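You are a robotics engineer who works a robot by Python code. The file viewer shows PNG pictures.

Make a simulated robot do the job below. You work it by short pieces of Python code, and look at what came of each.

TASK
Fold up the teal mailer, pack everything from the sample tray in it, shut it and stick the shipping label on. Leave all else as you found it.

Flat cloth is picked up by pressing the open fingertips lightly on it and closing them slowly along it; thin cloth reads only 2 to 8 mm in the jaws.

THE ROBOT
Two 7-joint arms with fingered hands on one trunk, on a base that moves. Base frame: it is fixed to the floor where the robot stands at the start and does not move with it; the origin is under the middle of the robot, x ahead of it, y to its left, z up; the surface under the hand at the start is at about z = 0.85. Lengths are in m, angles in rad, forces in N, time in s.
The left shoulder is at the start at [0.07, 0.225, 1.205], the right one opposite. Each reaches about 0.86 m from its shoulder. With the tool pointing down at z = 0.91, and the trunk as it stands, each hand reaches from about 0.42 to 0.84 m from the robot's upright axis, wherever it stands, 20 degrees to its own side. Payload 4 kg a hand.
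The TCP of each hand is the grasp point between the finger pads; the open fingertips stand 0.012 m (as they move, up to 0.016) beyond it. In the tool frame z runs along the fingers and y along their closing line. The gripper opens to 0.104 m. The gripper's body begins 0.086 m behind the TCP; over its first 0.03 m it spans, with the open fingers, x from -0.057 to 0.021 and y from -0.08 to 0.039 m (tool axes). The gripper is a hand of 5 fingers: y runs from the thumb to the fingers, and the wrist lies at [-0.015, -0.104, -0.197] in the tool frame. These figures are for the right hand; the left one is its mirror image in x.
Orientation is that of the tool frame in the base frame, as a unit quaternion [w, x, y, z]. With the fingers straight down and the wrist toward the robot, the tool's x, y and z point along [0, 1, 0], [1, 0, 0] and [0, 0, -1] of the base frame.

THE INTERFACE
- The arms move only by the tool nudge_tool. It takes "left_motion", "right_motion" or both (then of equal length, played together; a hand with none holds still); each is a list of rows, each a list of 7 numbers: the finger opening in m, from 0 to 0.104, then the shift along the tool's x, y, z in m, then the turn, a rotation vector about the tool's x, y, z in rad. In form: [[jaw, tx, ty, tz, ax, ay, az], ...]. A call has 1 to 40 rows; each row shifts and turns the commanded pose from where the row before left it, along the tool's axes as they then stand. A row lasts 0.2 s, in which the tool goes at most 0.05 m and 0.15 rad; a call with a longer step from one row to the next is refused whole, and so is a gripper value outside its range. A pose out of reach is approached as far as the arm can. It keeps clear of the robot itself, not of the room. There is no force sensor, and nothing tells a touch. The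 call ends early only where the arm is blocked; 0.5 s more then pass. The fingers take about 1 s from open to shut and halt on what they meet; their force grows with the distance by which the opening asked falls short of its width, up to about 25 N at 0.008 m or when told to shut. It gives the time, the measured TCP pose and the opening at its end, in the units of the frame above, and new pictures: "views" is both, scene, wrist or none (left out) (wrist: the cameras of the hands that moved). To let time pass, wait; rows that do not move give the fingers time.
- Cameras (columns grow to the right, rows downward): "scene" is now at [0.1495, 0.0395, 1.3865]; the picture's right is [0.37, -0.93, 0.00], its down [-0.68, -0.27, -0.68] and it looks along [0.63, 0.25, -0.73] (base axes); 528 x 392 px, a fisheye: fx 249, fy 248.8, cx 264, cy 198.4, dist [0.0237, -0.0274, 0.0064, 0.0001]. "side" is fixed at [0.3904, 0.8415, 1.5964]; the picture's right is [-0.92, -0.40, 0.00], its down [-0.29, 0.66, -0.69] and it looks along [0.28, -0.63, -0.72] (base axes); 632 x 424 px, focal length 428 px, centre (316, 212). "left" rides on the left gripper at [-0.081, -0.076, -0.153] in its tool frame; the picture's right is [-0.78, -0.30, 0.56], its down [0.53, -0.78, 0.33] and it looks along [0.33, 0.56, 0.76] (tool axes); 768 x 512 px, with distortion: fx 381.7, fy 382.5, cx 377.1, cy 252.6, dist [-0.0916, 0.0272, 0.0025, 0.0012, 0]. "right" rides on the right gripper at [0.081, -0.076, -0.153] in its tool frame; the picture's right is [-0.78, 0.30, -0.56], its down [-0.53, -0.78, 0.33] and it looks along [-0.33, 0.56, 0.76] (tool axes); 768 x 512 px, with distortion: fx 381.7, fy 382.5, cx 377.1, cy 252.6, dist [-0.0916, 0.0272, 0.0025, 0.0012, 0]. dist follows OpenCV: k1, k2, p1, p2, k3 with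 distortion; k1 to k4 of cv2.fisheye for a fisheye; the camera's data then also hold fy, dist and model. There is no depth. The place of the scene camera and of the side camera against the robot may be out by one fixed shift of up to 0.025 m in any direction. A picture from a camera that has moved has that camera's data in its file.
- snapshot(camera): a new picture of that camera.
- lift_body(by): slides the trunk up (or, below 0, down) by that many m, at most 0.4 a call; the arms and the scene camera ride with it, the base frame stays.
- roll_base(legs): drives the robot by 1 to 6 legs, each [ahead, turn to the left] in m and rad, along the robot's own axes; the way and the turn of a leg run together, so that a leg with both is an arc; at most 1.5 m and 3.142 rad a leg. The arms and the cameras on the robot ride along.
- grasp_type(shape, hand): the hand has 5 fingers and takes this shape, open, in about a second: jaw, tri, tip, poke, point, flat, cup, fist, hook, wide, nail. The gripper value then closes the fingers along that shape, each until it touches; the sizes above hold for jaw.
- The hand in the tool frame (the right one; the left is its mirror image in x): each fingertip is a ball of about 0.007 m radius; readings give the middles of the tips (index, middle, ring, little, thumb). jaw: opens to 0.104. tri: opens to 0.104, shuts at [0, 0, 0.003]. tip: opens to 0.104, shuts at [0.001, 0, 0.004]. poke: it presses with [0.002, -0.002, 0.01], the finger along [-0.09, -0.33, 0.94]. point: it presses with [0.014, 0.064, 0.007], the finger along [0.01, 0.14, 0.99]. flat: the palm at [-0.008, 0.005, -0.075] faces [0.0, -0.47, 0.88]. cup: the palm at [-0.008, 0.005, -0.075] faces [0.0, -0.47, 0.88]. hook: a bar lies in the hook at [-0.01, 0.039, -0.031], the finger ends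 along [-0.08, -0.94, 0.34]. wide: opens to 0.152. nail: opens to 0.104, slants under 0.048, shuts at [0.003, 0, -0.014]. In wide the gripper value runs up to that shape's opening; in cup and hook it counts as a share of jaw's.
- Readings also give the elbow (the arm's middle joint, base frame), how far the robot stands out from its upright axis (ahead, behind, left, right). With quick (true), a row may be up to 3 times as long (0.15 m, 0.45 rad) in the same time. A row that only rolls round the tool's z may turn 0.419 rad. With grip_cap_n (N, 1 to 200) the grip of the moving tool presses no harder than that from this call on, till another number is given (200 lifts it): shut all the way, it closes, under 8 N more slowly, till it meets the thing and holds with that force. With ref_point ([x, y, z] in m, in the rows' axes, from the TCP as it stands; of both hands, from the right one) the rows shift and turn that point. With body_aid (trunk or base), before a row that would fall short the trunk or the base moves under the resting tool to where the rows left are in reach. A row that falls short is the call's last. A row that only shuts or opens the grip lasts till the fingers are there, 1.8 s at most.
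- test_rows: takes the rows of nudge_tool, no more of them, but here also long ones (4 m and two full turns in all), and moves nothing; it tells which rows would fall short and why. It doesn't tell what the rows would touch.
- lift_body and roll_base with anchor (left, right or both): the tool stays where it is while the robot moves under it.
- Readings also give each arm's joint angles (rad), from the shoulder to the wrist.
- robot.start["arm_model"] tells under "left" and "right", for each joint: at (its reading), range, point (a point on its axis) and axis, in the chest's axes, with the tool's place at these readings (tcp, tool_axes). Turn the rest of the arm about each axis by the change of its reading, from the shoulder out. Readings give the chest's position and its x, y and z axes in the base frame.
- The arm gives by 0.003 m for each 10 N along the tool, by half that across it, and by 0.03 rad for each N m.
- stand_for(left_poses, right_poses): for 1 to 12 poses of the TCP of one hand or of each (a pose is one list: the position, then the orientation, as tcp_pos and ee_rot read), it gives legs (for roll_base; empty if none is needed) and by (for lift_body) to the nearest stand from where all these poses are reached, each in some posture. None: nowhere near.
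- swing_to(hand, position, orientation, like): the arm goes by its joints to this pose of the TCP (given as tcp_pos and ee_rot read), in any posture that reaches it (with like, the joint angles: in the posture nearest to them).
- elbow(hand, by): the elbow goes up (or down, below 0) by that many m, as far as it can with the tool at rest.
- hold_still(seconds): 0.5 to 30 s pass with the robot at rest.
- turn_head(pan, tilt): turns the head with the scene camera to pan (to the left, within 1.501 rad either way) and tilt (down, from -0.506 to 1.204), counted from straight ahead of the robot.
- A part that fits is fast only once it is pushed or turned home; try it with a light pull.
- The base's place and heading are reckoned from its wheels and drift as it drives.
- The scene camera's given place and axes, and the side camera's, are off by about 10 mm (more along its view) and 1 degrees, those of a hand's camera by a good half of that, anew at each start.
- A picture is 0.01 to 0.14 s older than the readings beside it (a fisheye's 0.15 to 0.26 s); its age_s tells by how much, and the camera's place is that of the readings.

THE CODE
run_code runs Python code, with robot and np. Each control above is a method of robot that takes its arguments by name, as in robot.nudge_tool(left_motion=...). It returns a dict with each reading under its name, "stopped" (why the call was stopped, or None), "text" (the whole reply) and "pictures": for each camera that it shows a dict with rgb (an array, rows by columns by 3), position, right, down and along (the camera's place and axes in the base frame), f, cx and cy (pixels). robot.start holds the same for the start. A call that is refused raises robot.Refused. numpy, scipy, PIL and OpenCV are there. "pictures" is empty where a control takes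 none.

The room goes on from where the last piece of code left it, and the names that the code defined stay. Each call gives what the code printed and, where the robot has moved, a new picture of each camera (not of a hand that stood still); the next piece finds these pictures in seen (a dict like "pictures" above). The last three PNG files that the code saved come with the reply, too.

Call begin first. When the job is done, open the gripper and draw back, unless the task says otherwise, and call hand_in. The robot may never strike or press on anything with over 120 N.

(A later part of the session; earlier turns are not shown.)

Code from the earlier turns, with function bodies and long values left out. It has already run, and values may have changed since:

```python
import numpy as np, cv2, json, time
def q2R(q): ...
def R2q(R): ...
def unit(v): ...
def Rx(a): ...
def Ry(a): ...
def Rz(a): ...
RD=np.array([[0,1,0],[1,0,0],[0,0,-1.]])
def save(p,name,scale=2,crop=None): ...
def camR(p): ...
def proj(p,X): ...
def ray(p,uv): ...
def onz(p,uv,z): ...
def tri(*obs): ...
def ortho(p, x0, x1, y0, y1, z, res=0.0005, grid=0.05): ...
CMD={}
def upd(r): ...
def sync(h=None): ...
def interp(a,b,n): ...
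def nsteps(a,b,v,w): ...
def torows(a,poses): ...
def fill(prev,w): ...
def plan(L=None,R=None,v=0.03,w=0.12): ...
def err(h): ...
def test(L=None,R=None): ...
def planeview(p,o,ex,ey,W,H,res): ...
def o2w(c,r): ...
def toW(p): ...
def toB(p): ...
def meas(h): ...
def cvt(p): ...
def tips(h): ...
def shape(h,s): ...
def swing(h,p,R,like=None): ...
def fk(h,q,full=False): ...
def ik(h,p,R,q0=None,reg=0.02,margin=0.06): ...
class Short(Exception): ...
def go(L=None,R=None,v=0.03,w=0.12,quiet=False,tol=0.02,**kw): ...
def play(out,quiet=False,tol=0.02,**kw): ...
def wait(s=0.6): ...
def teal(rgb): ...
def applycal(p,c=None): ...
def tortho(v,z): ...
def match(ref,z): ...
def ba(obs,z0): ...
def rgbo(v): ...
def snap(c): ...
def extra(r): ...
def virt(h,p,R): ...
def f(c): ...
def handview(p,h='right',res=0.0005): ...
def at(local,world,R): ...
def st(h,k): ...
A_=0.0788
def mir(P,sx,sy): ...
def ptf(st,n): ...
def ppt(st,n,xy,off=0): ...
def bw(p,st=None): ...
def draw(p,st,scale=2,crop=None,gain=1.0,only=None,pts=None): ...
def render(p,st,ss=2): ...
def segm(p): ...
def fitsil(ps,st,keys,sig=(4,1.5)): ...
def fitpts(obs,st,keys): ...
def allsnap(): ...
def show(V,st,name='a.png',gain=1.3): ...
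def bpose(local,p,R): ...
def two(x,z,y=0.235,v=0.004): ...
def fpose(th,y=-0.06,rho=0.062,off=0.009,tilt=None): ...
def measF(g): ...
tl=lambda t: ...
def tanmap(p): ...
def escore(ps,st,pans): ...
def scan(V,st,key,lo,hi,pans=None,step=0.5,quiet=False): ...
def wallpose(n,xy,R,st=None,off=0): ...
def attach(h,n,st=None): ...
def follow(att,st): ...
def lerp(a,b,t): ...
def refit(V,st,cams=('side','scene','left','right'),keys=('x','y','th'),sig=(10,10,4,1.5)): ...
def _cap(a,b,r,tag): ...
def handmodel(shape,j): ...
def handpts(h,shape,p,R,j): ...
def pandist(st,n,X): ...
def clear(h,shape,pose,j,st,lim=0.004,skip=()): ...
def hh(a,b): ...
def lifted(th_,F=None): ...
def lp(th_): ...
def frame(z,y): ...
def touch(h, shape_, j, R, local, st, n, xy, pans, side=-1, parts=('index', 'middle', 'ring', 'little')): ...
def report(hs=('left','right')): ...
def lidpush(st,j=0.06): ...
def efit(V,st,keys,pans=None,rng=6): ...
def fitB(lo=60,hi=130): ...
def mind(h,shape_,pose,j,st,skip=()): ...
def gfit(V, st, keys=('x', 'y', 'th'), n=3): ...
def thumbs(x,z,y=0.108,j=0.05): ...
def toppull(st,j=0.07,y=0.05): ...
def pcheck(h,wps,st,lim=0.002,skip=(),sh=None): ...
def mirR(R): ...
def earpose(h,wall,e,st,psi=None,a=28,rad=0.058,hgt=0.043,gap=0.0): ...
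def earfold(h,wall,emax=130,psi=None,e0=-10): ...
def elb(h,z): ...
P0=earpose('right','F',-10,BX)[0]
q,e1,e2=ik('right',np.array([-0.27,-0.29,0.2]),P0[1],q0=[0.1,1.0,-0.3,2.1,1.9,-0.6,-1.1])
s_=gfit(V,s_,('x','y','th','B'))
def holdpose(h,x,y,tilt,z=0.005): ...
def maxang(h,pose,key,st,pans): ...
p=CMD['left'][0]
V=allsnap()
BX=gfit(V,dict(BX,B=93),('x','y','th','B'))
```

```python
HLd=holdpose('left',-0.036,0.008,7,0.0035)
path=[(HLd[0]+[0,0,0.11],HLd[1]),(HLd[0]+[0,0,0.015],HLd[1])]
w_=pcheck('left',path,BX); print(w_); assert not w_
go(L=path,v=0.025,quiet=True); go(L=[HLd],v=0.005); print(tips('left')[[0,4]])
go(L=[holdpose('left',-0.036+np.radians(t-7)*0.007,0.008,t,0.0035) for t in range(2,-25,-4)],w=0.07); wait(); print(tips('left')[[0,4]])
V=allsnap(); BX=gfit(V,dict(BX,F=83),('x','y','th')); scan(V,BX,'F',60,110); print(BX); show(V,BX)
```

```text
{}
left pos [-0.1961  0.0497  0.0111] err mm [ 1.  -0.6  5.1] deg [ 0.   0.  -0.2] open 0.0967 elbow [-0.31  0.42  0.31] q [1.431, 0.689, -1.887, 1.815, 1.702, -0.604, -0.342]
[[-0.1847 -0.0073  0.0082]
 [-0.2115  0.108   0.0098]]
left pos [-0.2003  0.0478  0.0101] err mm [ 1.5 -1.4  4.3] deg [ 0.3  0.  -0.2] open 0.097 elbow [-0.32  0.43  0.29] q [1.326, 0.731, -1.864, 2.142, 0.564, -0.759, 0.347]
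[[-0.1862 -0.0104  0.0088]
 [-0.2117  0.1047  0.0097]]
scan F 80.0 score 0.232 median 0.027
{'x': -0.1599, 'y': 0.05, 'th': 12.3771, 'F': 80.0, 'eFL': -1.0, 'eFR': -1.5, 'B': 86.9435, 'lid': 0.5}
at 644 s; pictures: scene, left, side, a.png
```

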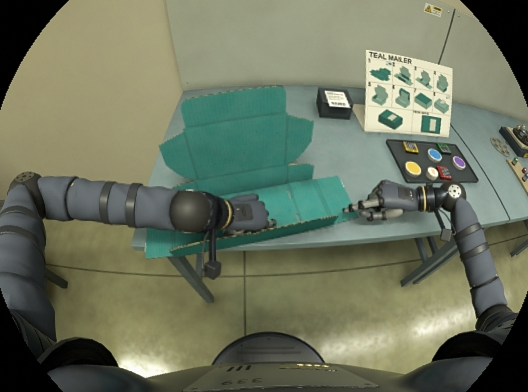

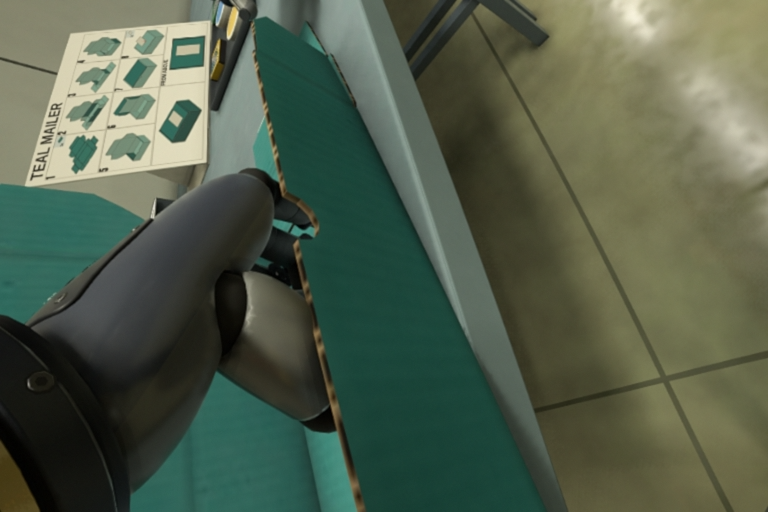

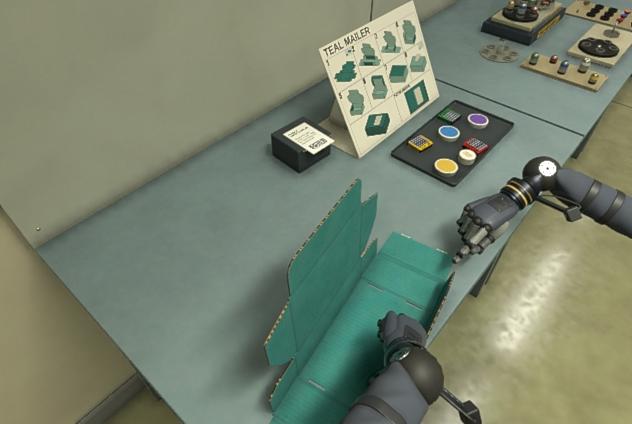

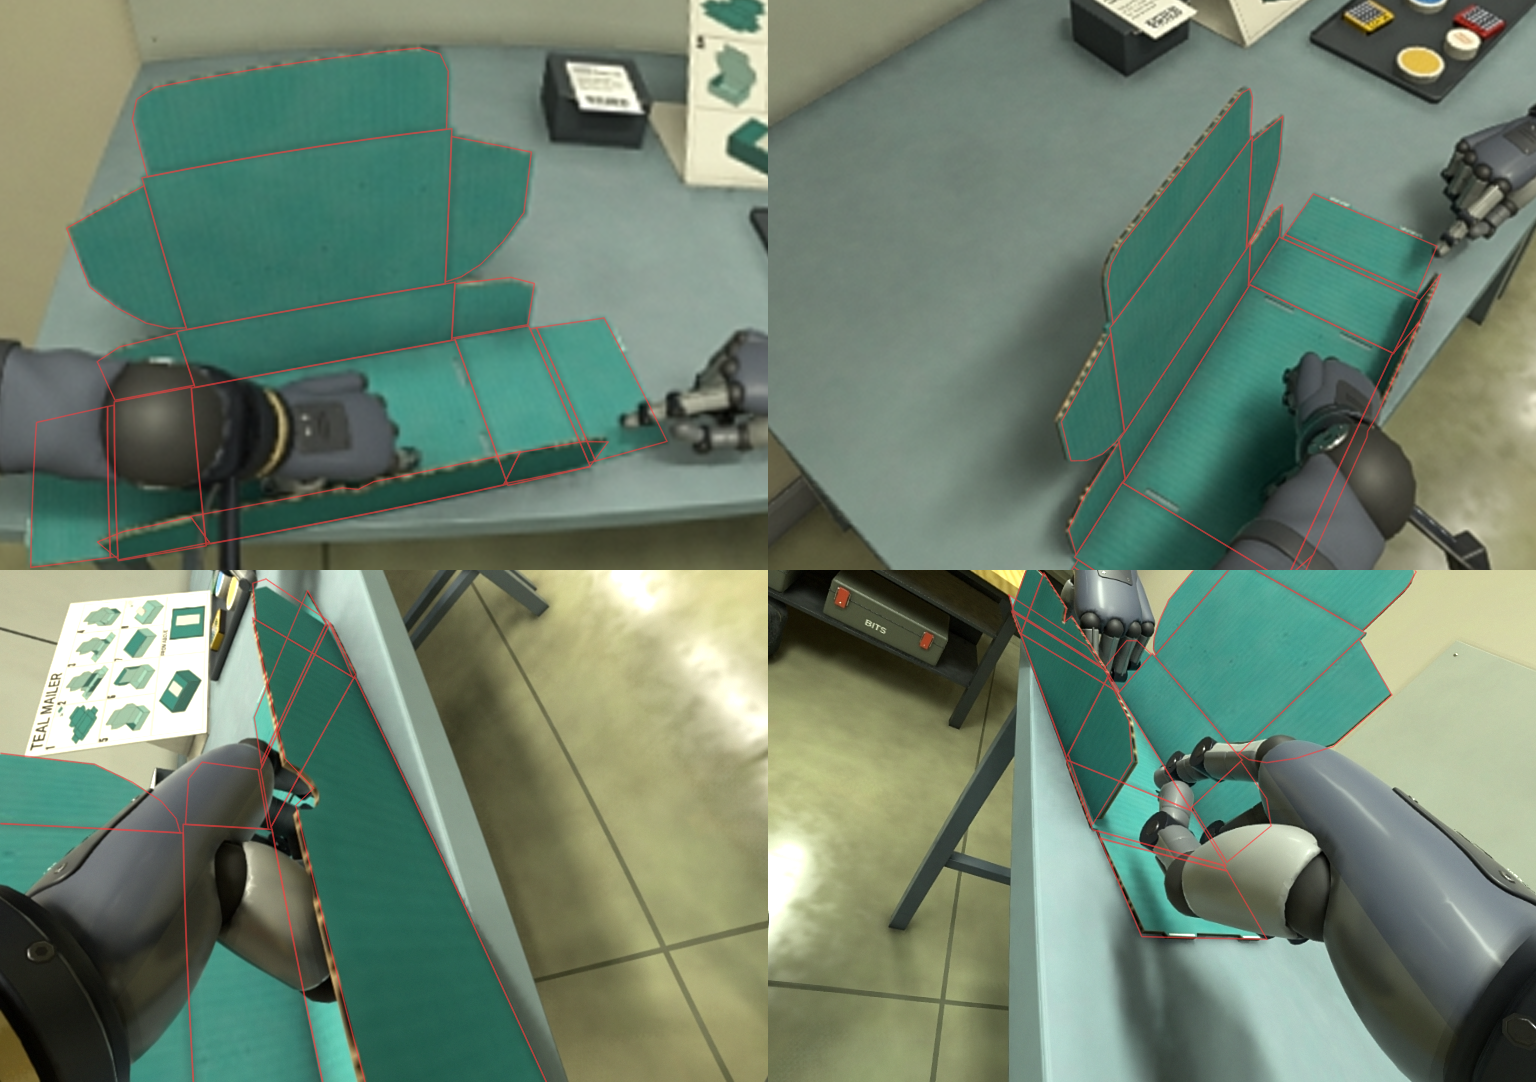

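```python
def earfold(h,wall,emax=130,psi=None,e0=-10,hgt=0.036):
    global BX
    K='L' if h=='left' else 'R'; n='e'+wall+K; f=lambda e,gap=0:earpose(h,wall,e,BX,gap=gap,hgt=hgt,psi=None if psi is None else psi(e))[0]
    P0=f(e0); out=Rz(BX['th'])@np.array([0,1 if h=='left' else -1,0])
    path=[(P0[0]+out*0.06+[0,0,0.05],P0[1]),(P0[0]+out*0.05,P0[1]),P0]
    w_=pcheck(h,path,BX); print(w_); assert not w_
    go(**{K:path},quiet=True)
    go(**{K:[f(e) for e in (0,10,20,30,40,45)]},v=0.008,quiet=True); wait()
    V=allsnap(); s2=gfit(V,dict(BX,**{n:45})); a=scan(V,s2,n,-10,70); print({k:s2[k] for k in('x','y','th')})
    if abs(s2['th']-BX['th'])>2 or a<33: show(V,s2); raise RuntimeError('ear did not follow')
    BX.update({k:s2[k] for k in('x','y','th')})
    go(**{K:[f(e) for e in list(range(55,emax,10))+[emax]]},v=0.01); wait(1.5)
    V=allsnap(); s2=gfit(V,dict(BX,**{n:emax})); scan(V,s2,n,90,145); print({k:s2[k] for k in('x','y','th')}); show(V,s2,'b.png')
    go(**{K:[f(e) for e in range(emax-10,74,-10)]},v=0.012,quiet=True)
    go(**{K:[(CMD[h][0]+out*0.05+[0,0,0.02],None)]},quiet=True); wait()
    V=allsnap(); BX=gfit(V,dict(BX,**{n:92})); scan(V,BX,n,50,130); return V
V=earfold('right','F'); show(V,BX)
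```

```text
{}
scan eFR 44.5 score 0.151 median 0.050
{'x': -0.1597, 'y': 0.0497, 'th': 12.5204}
right pos [-0.142  -0.0896  0.0208] err mm [-0.3 -0.  -0.4] deg [ 0.   0.1 -0. ] open 0.0961 elbow [-0.35 -0.33  0.14] q [0.738, 0.344, -0.55, 1.1, 1.745, -1.74, -1.56]
scan eFR 135.0 score 0.114 median 0.057
{'x': -0.1602, 'y': 0.0503, 'th': 12.5022}
scan eFR 100.5 score 0.132 median 0.046
at 663 s; pictures: scene, right, left, side, b.png, a.png
```

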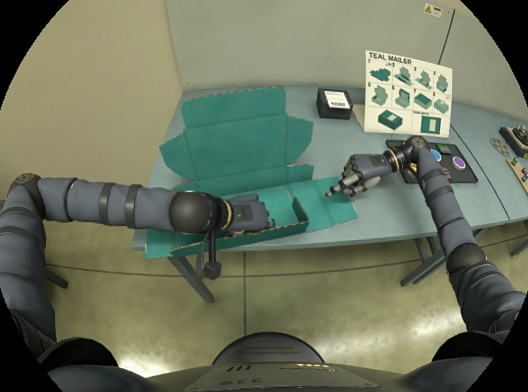

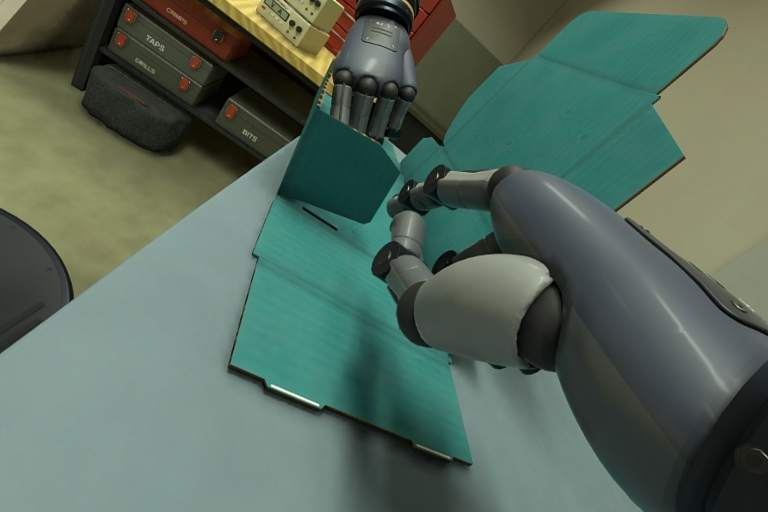

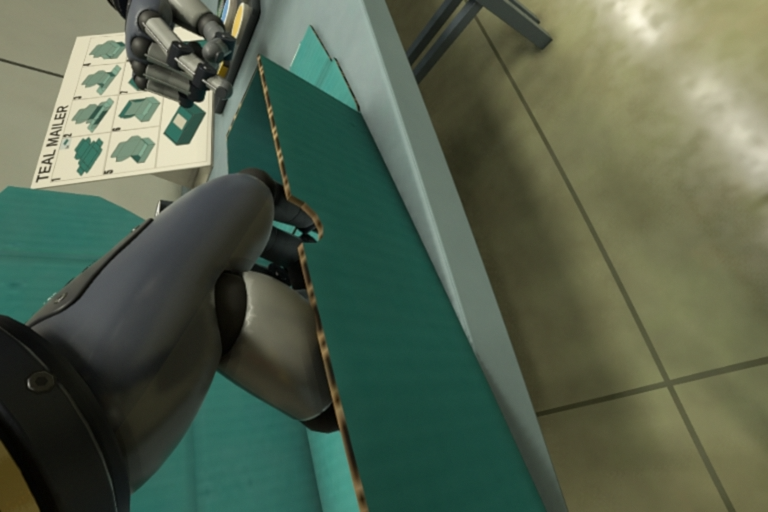

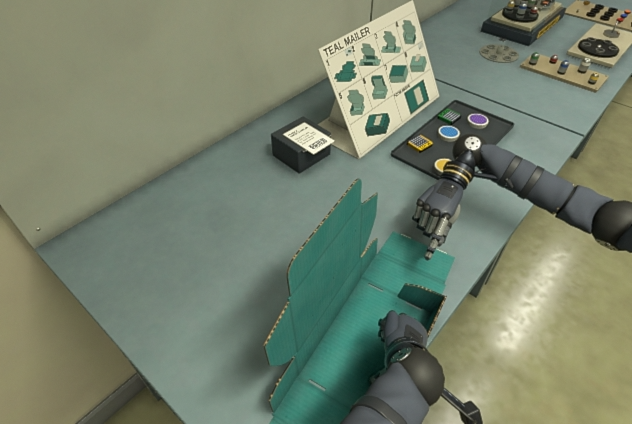

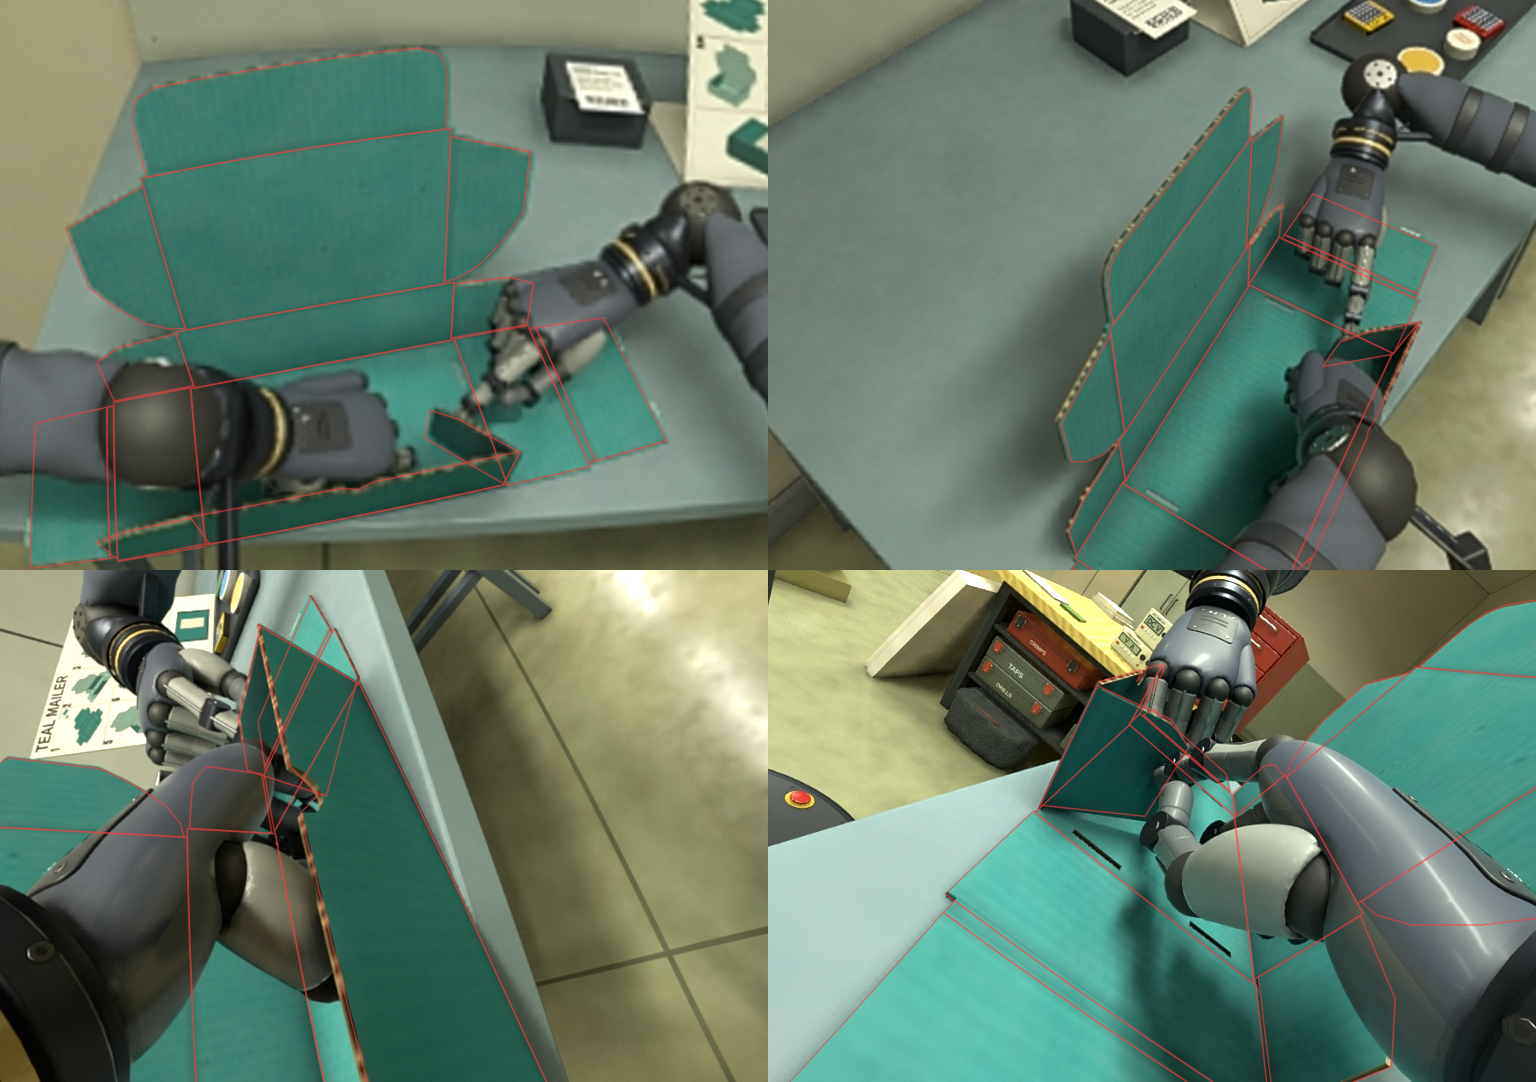

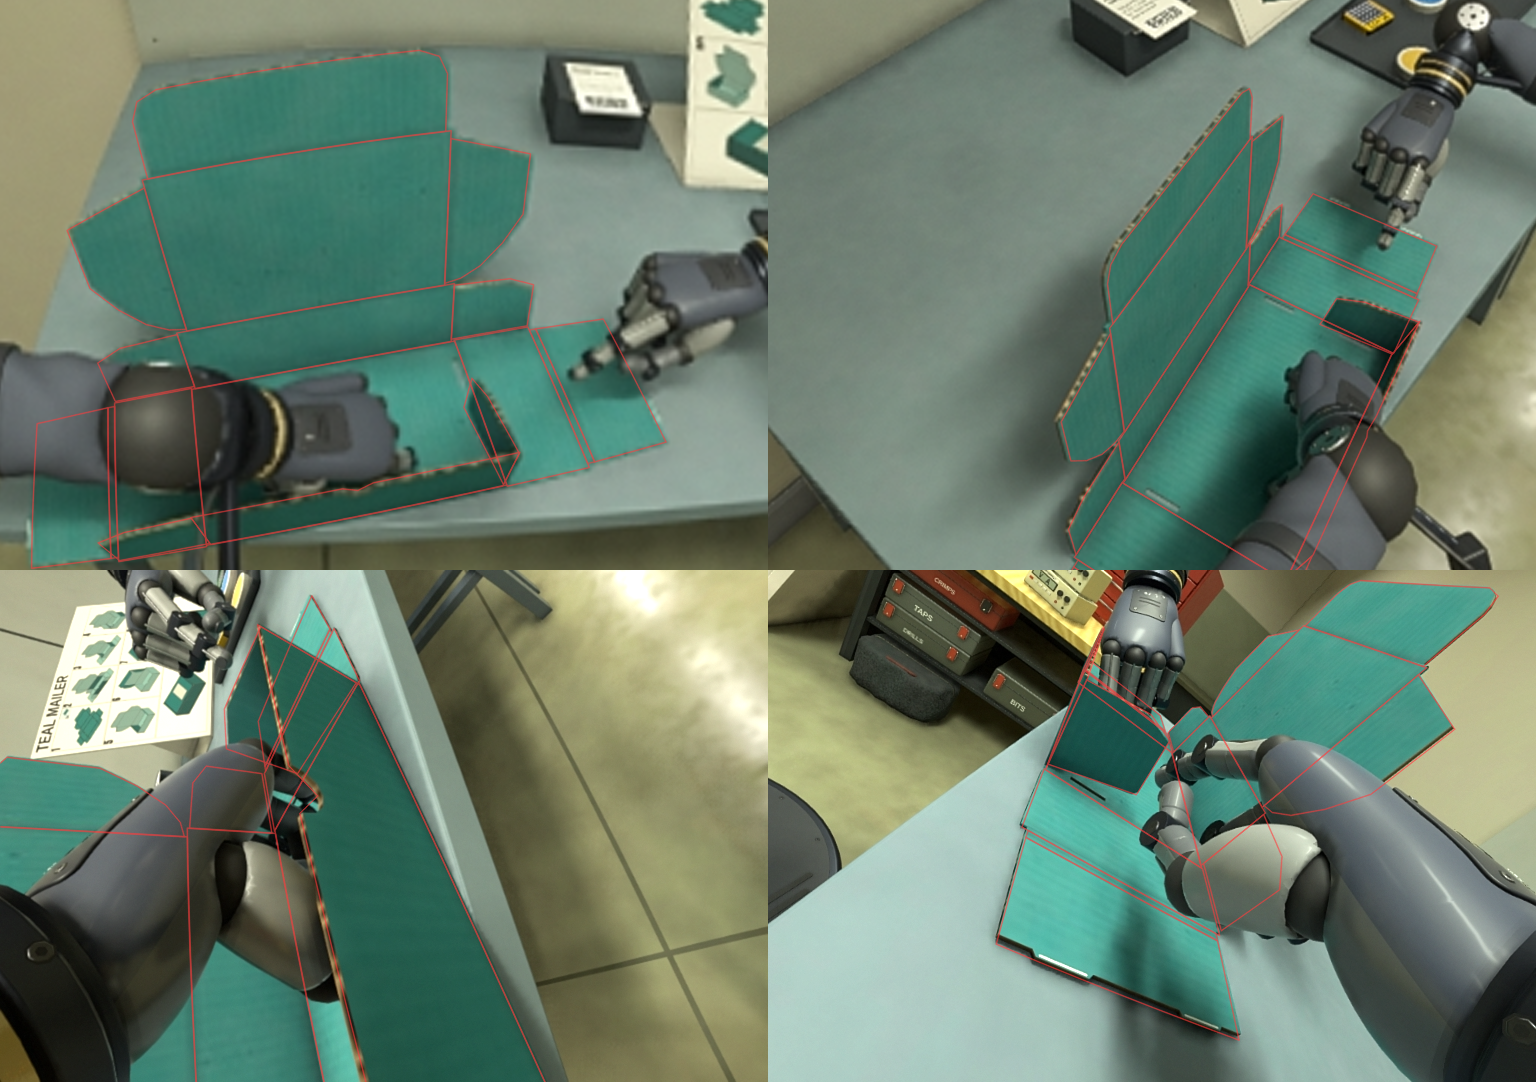

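```python
def earback(h,wall,e,st,a=22,j=0.03,rad=0.052,hgt=0.056):
    K='L' if h=='left' else 'R'; n='e'+wall+K; s=-1 if h=='right' else 1; sx=-1 if wall=='F' else 1
    R=Rz(90)@Ry(-a)@RD
    if h=='left': R=mirR(R)
    R=Rz(st['th'])@R; s2=dict(st,**{n:e})
    return (at([0,j/2+0.007,0.0035],ppt(s2,n,(sx*(A_+hgt),s*(0.1198+rad)),0.008),R),R,j),s2
for e in(108,100,85,72):
    P_,s2=earback('right','F',e,BX); print(e,clear('right','tip',P_,0.03,s2,0.004),hh(('tip',*CMD['left']),('tip',*P_)),np.round(ik('right',*P_[:2])[0],2))
```

```text
108 ['indextip-eFR 2'] ring/index 48 [ 0.59  0.46 -0.51  1.59  1.66 -1.52 -1.16]
100 ['indextip-eFR 1'] ring/index 55 [ 0.6   0.47 -0.51  1.57  1.67 -1.53 -1.17]
85 ['indextip-eFR 0'] ring/index 68 [ 0.61  0.48 -0.5   1.54  1.69 -1.55 -1.2 ]
72 ['indextip-eFR -1'] index/index 80 [ 0.61  0.5  -0.49  1.53  1.7  -1.57 -1.22]
at 663 s; pictures: none, as the robot has not moved
```

```python
import inspect
print(BX)
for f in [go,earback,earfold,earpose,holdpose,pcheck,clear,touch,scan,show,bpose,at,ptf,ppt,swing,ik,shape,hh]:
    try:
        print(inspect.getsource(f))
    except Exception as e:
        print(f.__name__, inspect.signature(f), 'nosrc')
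V=allsnap()
show(V,BX,'s.png')
report()
```

```text
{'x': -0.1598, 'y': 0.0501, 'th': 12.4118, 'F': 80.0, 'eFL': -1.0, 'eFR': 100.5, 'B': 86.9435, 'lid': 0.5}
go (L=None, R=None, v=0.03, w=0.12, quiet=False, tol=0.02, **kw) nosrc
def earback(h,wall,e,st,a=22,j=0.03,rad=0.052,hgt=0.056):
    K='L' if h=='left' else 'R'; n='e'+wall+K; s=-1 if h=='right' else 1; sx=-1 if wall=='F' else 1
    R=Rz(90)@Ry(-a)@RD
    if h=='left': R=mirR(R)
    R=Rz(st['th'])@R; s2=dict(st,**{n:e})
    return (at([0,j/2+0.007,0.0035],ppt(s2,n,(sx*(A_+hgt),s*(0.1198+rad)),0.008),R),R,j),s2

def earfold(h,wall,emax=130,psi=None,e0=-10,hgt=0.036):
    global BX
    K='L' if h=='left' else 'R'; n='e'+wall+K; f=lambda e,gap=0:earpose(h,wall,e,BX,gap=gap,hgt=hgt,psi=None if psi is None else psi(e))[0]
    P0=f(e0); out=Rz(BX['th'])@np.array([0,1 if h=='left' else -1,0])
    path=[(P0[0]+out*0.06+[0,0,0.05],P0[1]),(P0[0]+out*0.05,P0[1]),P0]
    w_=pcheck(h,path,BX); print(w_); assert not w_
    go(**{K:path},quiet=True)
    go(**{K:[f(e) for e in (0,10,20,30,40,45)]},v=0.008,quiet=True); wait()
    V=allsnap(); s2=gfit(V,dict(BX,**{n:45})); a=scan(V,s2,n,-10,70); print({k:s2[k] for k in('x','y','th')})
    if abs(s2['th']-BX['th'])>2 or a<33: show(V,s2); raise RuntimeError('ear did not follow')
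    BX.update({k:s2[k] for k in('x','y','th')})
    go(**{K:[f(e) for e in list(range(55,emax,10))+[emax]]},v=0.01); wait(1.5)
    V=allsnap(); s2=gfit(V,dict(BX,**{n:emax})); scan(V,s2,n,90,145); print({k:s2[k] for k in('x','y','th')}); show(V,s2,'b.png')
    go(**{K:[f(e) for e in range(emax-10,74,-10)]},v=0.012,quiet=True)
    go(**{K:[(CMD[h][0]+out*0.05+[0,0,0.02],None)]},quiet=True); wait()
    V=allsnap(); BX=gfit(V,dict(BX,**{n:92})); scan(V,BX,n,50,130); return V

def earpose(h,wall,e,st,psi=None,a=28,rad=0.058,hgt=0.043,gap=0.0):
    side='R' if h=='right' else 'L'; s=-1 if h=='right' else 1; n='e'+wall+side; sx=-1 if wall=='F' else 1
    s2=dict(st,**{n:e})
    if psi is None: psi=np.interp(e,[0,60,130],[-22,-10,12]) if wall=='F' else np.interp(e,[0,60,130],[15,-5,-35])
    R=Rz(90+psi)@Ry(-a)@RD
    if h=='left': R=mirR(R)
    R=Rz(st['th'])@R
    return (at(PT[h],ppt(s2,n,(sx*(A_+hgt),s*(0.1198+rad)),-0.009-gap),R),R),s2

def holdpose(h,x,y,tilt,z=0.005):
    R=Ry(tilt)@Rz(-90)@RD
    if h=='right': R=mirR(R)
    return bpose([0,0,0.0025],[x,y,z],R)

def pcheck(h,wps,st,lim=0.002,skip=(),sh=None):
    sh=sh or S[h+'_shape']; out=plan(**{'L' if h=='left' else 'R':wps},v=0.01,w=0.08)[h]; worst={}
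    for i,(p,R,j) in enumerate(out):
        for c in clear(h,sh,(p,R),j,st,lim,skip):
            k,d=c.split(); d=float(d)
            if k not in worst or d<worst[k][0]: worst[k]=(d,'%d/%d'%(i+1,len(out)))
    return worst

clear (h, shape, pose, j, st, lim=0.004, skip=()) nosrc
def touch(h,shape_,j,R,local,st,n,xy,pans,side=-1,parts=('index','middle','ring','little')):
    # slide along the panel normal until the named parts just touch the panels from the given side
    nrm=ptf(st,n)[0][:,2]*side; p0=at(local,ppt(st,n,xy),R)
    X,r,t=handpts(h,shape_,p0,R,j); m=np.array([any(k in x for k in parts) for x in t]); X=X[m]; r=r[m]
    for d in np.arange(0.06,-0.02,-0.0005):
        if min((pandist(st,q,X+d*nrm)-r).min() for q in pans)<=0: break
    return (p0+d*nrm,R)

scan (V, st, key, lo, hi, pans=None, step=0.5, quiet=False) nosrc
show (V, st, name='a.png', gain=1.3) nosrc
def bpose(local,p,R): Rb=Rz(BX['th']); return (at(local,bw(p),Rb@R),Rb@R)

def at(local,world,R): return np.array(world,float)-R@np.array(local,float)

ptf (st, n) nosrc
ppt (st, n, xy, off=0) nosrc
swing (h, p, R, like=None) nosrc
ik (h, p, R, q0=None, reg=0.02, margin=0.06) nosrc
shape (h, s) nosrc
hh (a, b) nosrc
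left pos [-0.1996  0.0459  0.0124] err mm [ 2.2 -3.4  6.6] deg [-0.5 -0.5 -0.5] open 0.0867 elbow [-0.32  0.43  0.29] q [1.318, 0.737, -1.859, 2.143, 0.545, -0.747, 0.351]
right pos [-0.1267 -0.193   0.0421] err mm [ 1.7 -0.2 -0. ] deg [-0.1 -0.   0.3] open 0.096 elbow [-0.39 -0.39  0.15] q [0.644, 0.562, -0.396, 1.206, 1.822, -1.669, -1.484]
at 665 s; pictures: s.png
```

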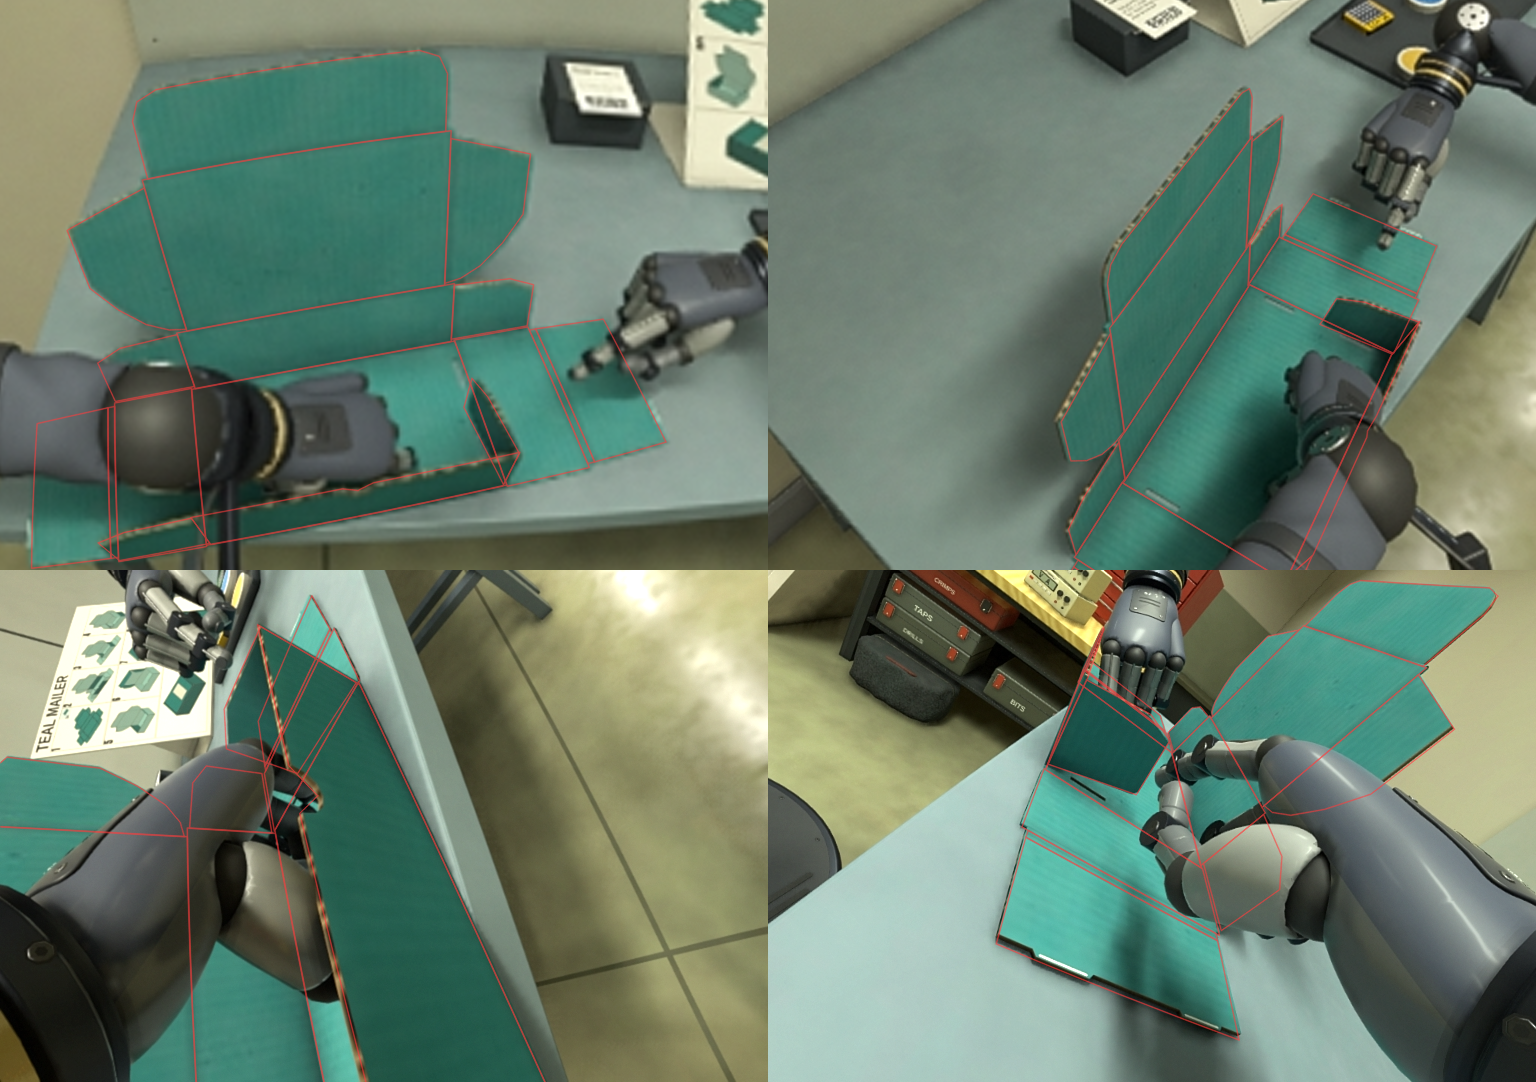

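```python
(P,s2)=earback('right','F',112,BX)
print(P[0],P[2])
p0=CMD['right'][0]
go(R=[(p0+[0,-0.01,0.08],None)],quiet=True)
shape('right','tip')
go(R=[(None,None,0.03)],quiet=True)
path=[(P[0]+[0,0,0.06],P[1],0.03),(P[0],P[1],0.03)]
print(pcheck('right',path,BX,lim=0.004))
for e in (112,108,100,90,80,72):
    Pe,se=earback('right','F',e,BX)
    print(e,clear('right','tip',Pe[:2],0.03,dict(BX,eFR=min(e,100.5)),0.004), hh(('tip',)+tuple(meas('left')[:2])+(0.087,),('tip',)+Pe))
report()
```

```text
[-0.1781 -0.0713  0.061 ] 0.03
{}
112 [] index/index 40
108 [] index/index 43
100 ['indextip-eFR 1'] index/index 50
90 ['indextip-eFR 1'] index/index 59
80 ['indextip-eFR 0'] index/index 67
72 ['indextip-eFR -1'] index/index 73
left pos [-0.1997  0.0458  0.0124] err mm [ 2.1 -3.4  6.6] deg [-0.5 -0.5 -0.5] open 0.0864 elbow [-0.32  0.43  0.29] q [1.316, 0.737, -1.859, 2.143, 0.545, -0.747, 0.351]
right pos [-0.128  -0.2039  0.1223] err mm [ 0.4 -1.1  0.2] deg [-0.1 -0.   0.3] open 0.0311 elbow [-0.38 -0.41  0.17] q [0.716, 0.613, -0.346, 1.326, 1.887, -1.728, -1.302]
at 671 s; pictures: scene, right, side
```

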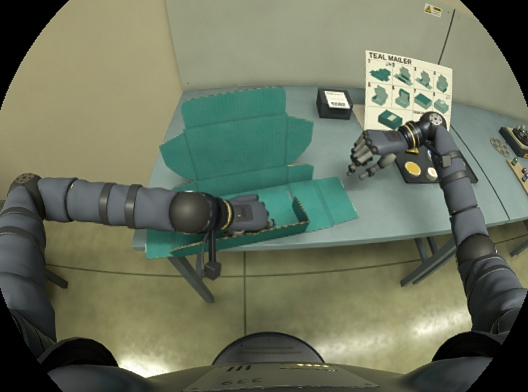

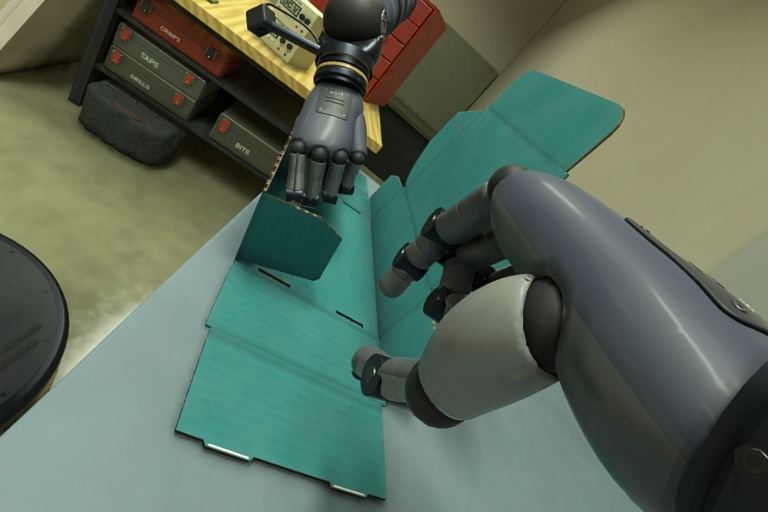

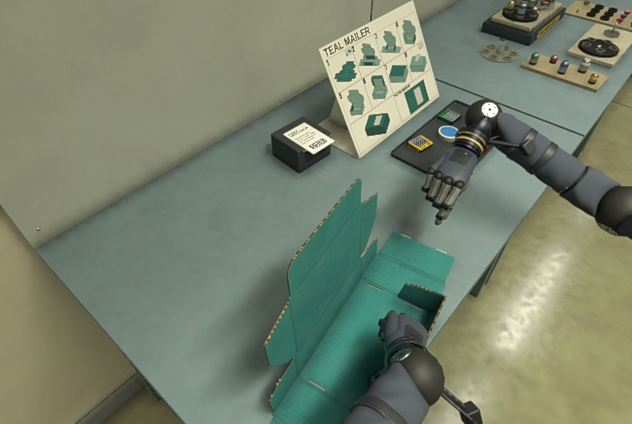

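```python
go(R=path,quiet=True)
f=lambda e:earback('right','F',e,BX)[0]
go(R=[f(e) for e in (105,98,90,83,76)],v=0.008); wait(1.0)
V=allsnap(); s2=dict(BX,eFR=76); scan(V,s2,'eFR',60,110); show(V,s2,'b.png')
go(R=[f(e) for e in (85,95,108)],v=0.01,quiet=True); wait(1.0)
V=allsnap(); scan(V,BX,'eFR',70,110); show(V,BX)
```

```text
right pos [-0.1635 -0.1012  0.0625] err mm [ 0.9 -0.4  0.2] deg [ 0.2 -0.1  0.2] open 0.031 elbow [-0.39 -0.38  0.13] q [0.62, 0.506, -0.506, 1.525, 1.712, -1.55, -1.223]
scan eFR 74.0 score 0.181 median 0.074
scan eFR 84.5 score 0.152 median 0.074
at 682 s; pictures: scene, right, side, b.png, a.png
```

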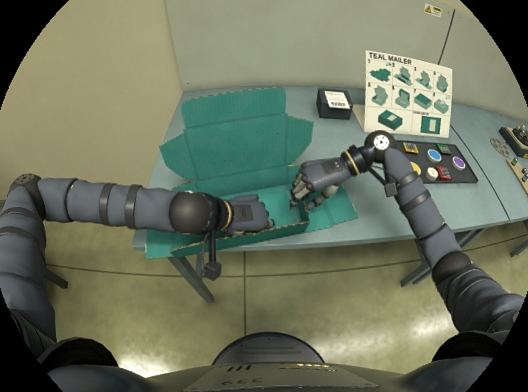

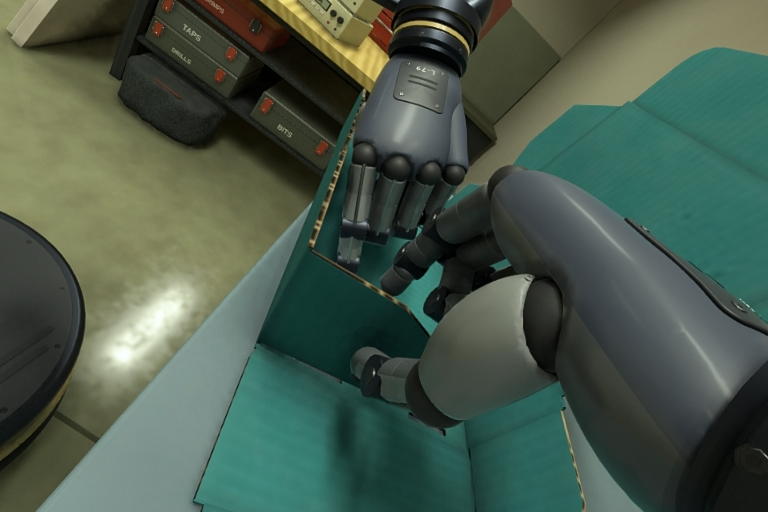

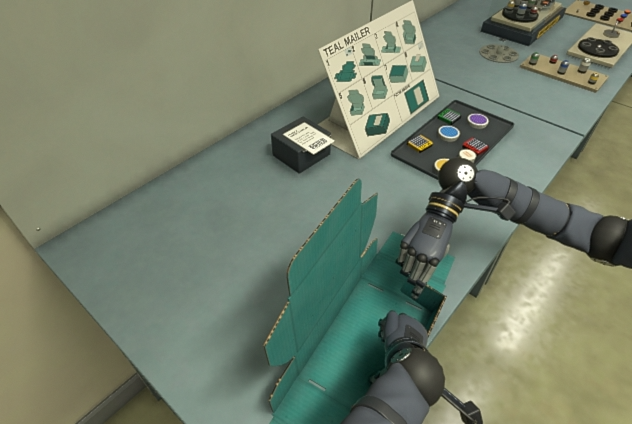

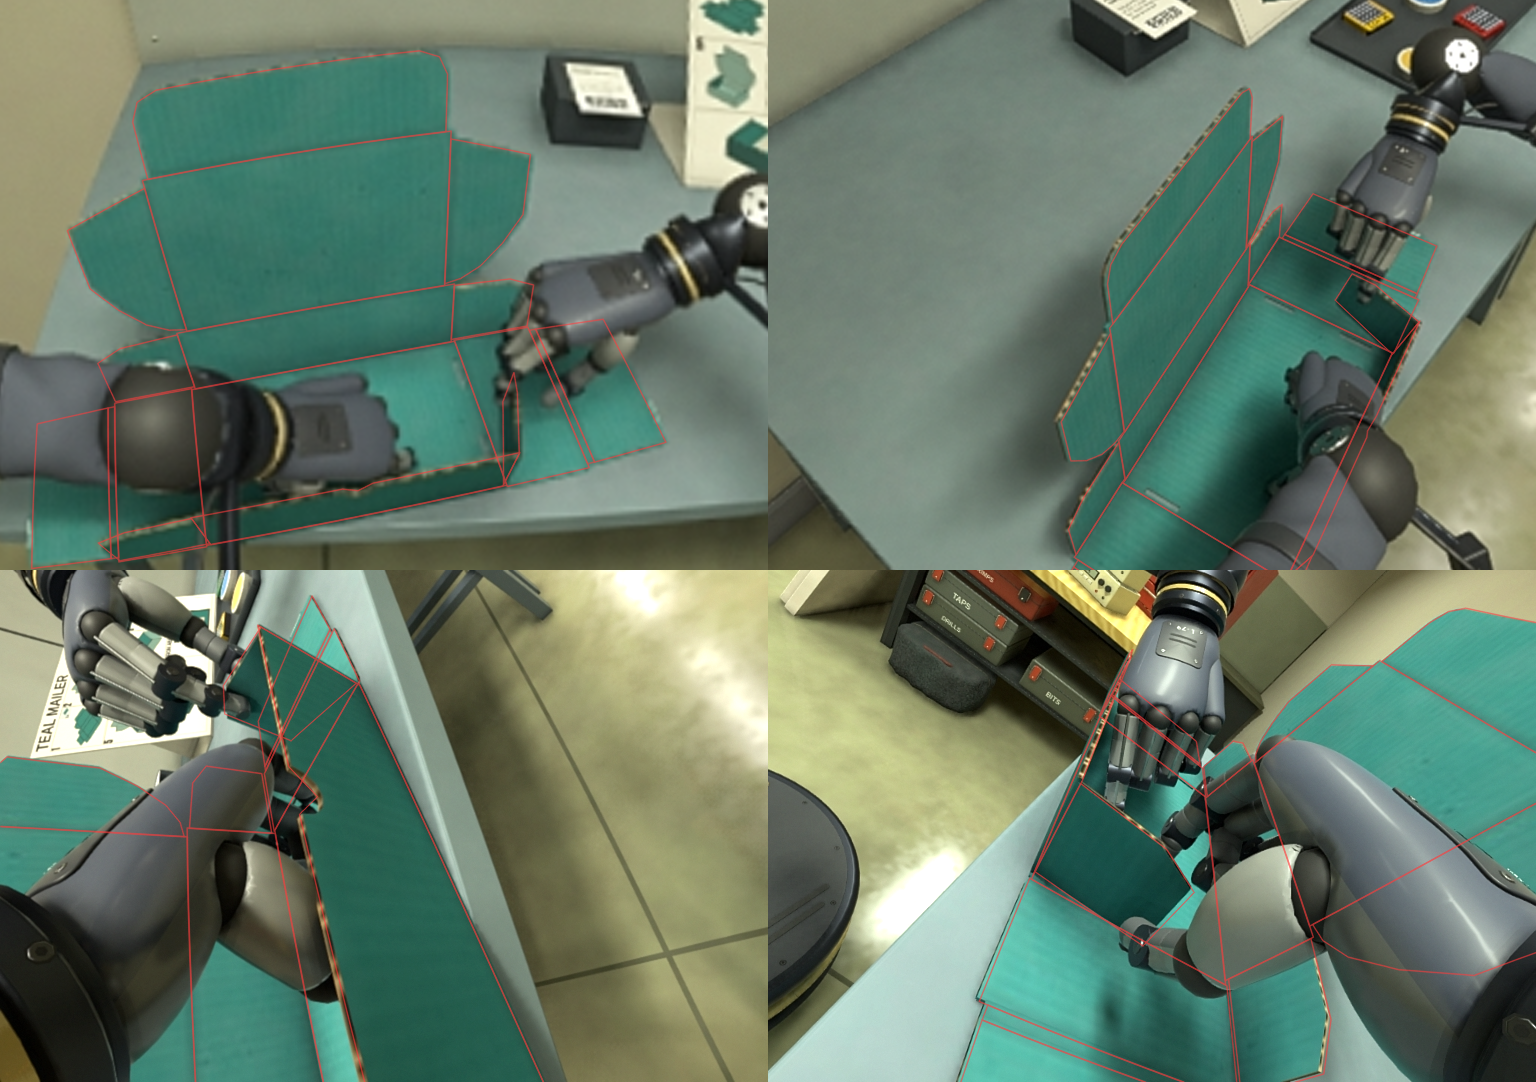

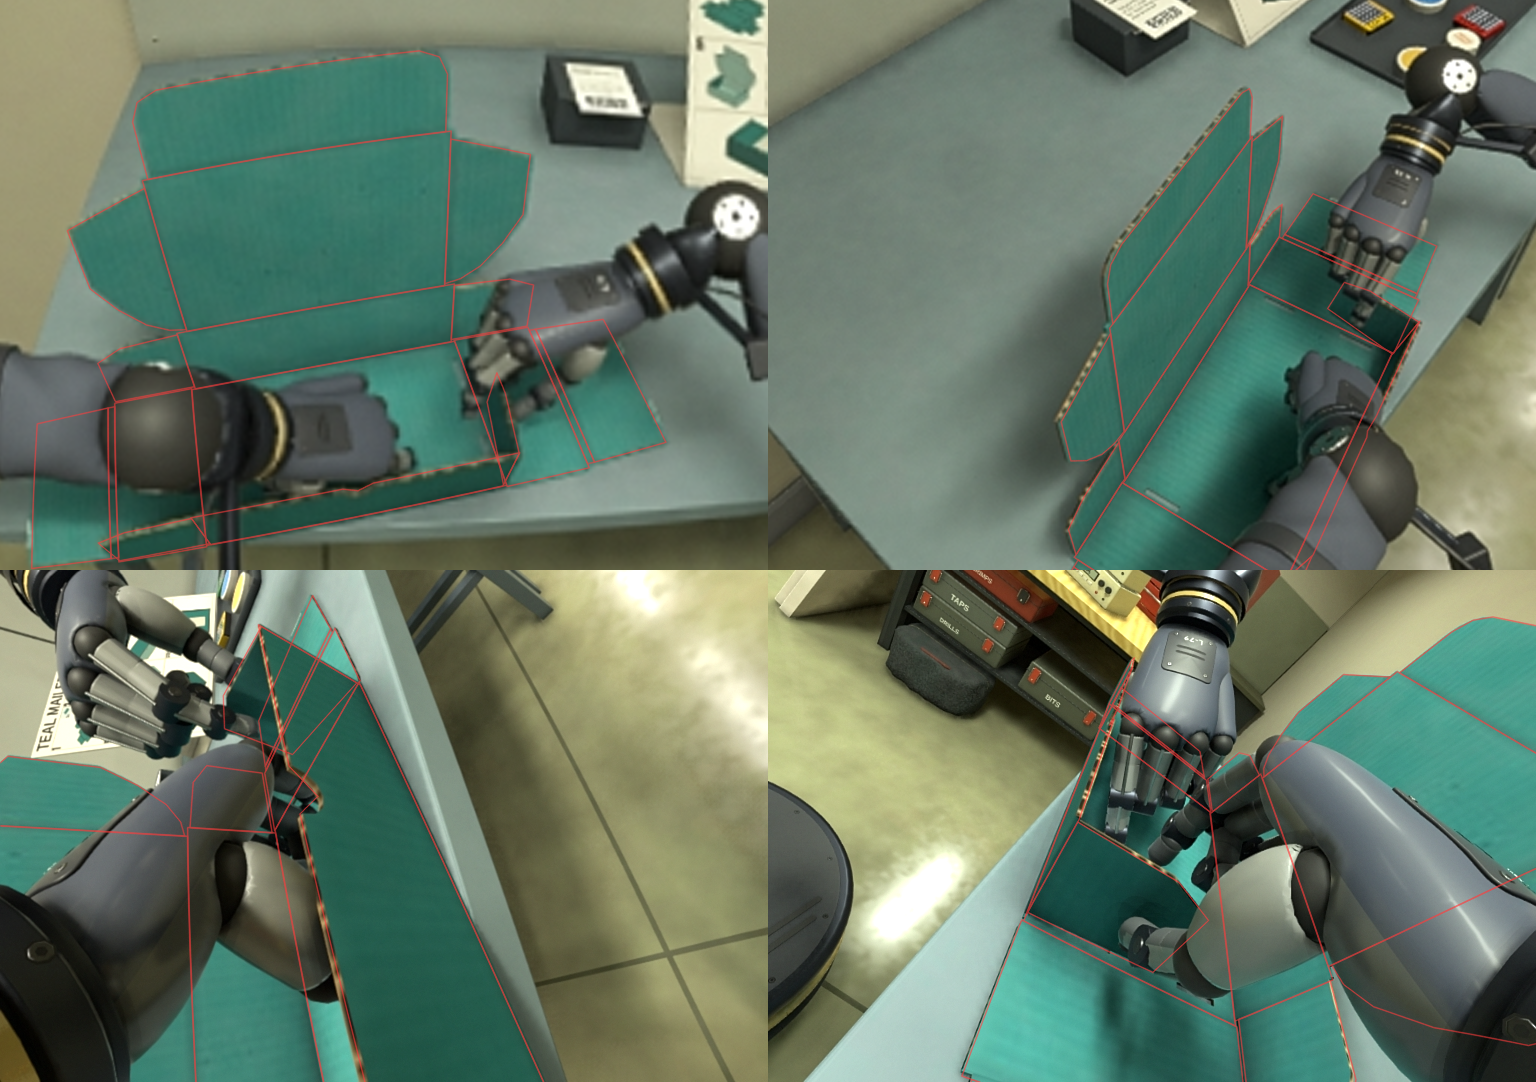

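```python
p,R,j=CMD['right']
for jj in (0.03,0.025,0.02,0.015):
    print(jj,clear('right','tip',(p,R),jj,dict(BX,eFR=89),0.02))
for (x,t) in [(-0.04,-22),(-0.04,-10),(-0.02,0),(0,0),(0,10),(0,15),(0.01,10),(0.01,15)]:
    P=holdpose('left',x,0.015,t,0.0035)
    print(x,t,[ (B,clear('left','tip',P,0.09,dict(BX,F=92,B=B),0.002,skip=('base',))) for B in (87,80)])
```

```text
0.03 ['indextip-eFR 17', 'middle-eFR 10', 'middletip-eFR 11', 'thumbtip-eFR 8']
0.025 ['index-eFR 20', 'indextip-eFR 15', 'middle-eFR 10', 'middletip-eFR 11', 'thumb-eFR 19', 'thumbtip-eFR 5']
0.02 ['index-eFR 17', 'indextip-eFR 12', 'middle-eFR 10', 'middletip-eFR 11', 'thumb-eFR 17', 'thumbtip-eFR 3']
0.015 ['index-eFR 14', 'indextip-eFR 10', 'middle-eFR 10', 'middletip-eFR 11', 'thumb-eFR 15', 'thumbtip-eFR 0']
-0.04 -22 [(87, ['index-F -9', 'palm-F -10', 'thenar-F -11', 'indextip-table -7', 'thumbtip-table -5']), (80, ['index-F -9', 'palm-F -10', 'thenar-F -11', 'indextip-table -7', 'thumbtip-table -5'])]
-0.04 -10 [(87, ['indextip-table -6', 'thumbtip-table -5']), (80, ['indextip-table -6', 'thumbtip-table -5'])]
-0.02 0 [(87, ['indextip-table -5', 'thumbtip-table -5']), (80, ['indextip-table -5', 'thumbtip-table -5'])]
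0 0 [(87, ['indextip-table -5', 'thumbtip-table -5']), (80, ['indextip-table -5', 'thumbtip-table -5'])]
0 10 [(87, ['wrist-lid -8', 'wrist-dL -9', 'indextip-table -4', 'thumbtip-table -5']), (80, ['indextip-table -4', 'thumbtip-table -5'])]
0 15 [(87, ['flange-lid -11', 'wrist-lid -24', 'wrist-tuck -2', 'flange-dL -10', 'wrist-dL -25', 'indextip-table -4', 'thumbtip-table -5']), (80, ['wrist-lid -2', 'wrist-dL -3', 'indextip-table -4', 'thumbtip-table -5'])]
0.01 10 [(87, ['flange-lid -5', 'wrist-lid -17', 'wrist-tuck -2', 'flange-dL -5', 'wrist-dL -19', 'indextip-table -4', 'thumbtip-table -5']), (80, ['indextip-table -4', 'thumbtip-table -5'])]
0.01 15 [(87, ['little-B -1', 'palm-B -5', 'flange-lid -21', 'little-lid -1', 'palm-lid -5', 'wrist-lid -33', 'wrist-tuck -6', 'flange-dL -20', 'wrist-dL -35', 'indextip-table -4', 'thumbtip-table -5']), (80, ['flange-lid 0', 'wrist-lid -12', 'flange-dL 1', 'wrist-dL -12', 'indextip-table -4', 'thumbtip-table -5'])]
at 682 s; pictures: none, as the robot has not moved
```

```python
go(R=[(None,None,0.015)],quiet=True); wait(0.5); go(R=[(None,None,0.024)],quiet=True)
go(R=[(CMD['right'][0]+[0,0,0.07],None)],quiet=True)
go(R=[(CMD['right'][0]+[0,-0.08,0.01],None)],quiet=True)
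go(L=[holdpose('left',-0.04,0.008,t,0.0035) for t in (-15,-8,-2)],w=0.06); wait(1)
V=allsnap(); BX.update(F=92,eFR=89); BX=gfit(V,BX); scan(V,BX,'F',75,110); scan(V,BX,'eFR',70,110); print(BX); show(V,BX)
```

```text
left pos [-0.1966  0.0468  0.0118] err mm [ 4.  -2.5  5.8] deg [-0.8 -0.5  0. ] open 0.0858 elbow [-0.3   0.42  0.34] q [1.508, 0.691, -2.002, 1.939, 1.319, -0.492, -0.035]
scan F 90.5 score 0.485 median 0.033
scan eFR 85.0 score 0.184 median 0.081
{'x': -0.1603, 'y': 0.0503, 'th': 12.508, 'F': 90.5, 'eFL': -1.0, 'eFR': 85.0, 'B': 86.9435, 'lid': 0.5}
at 692 s; pictures: scene, right, left, side, a.png
```

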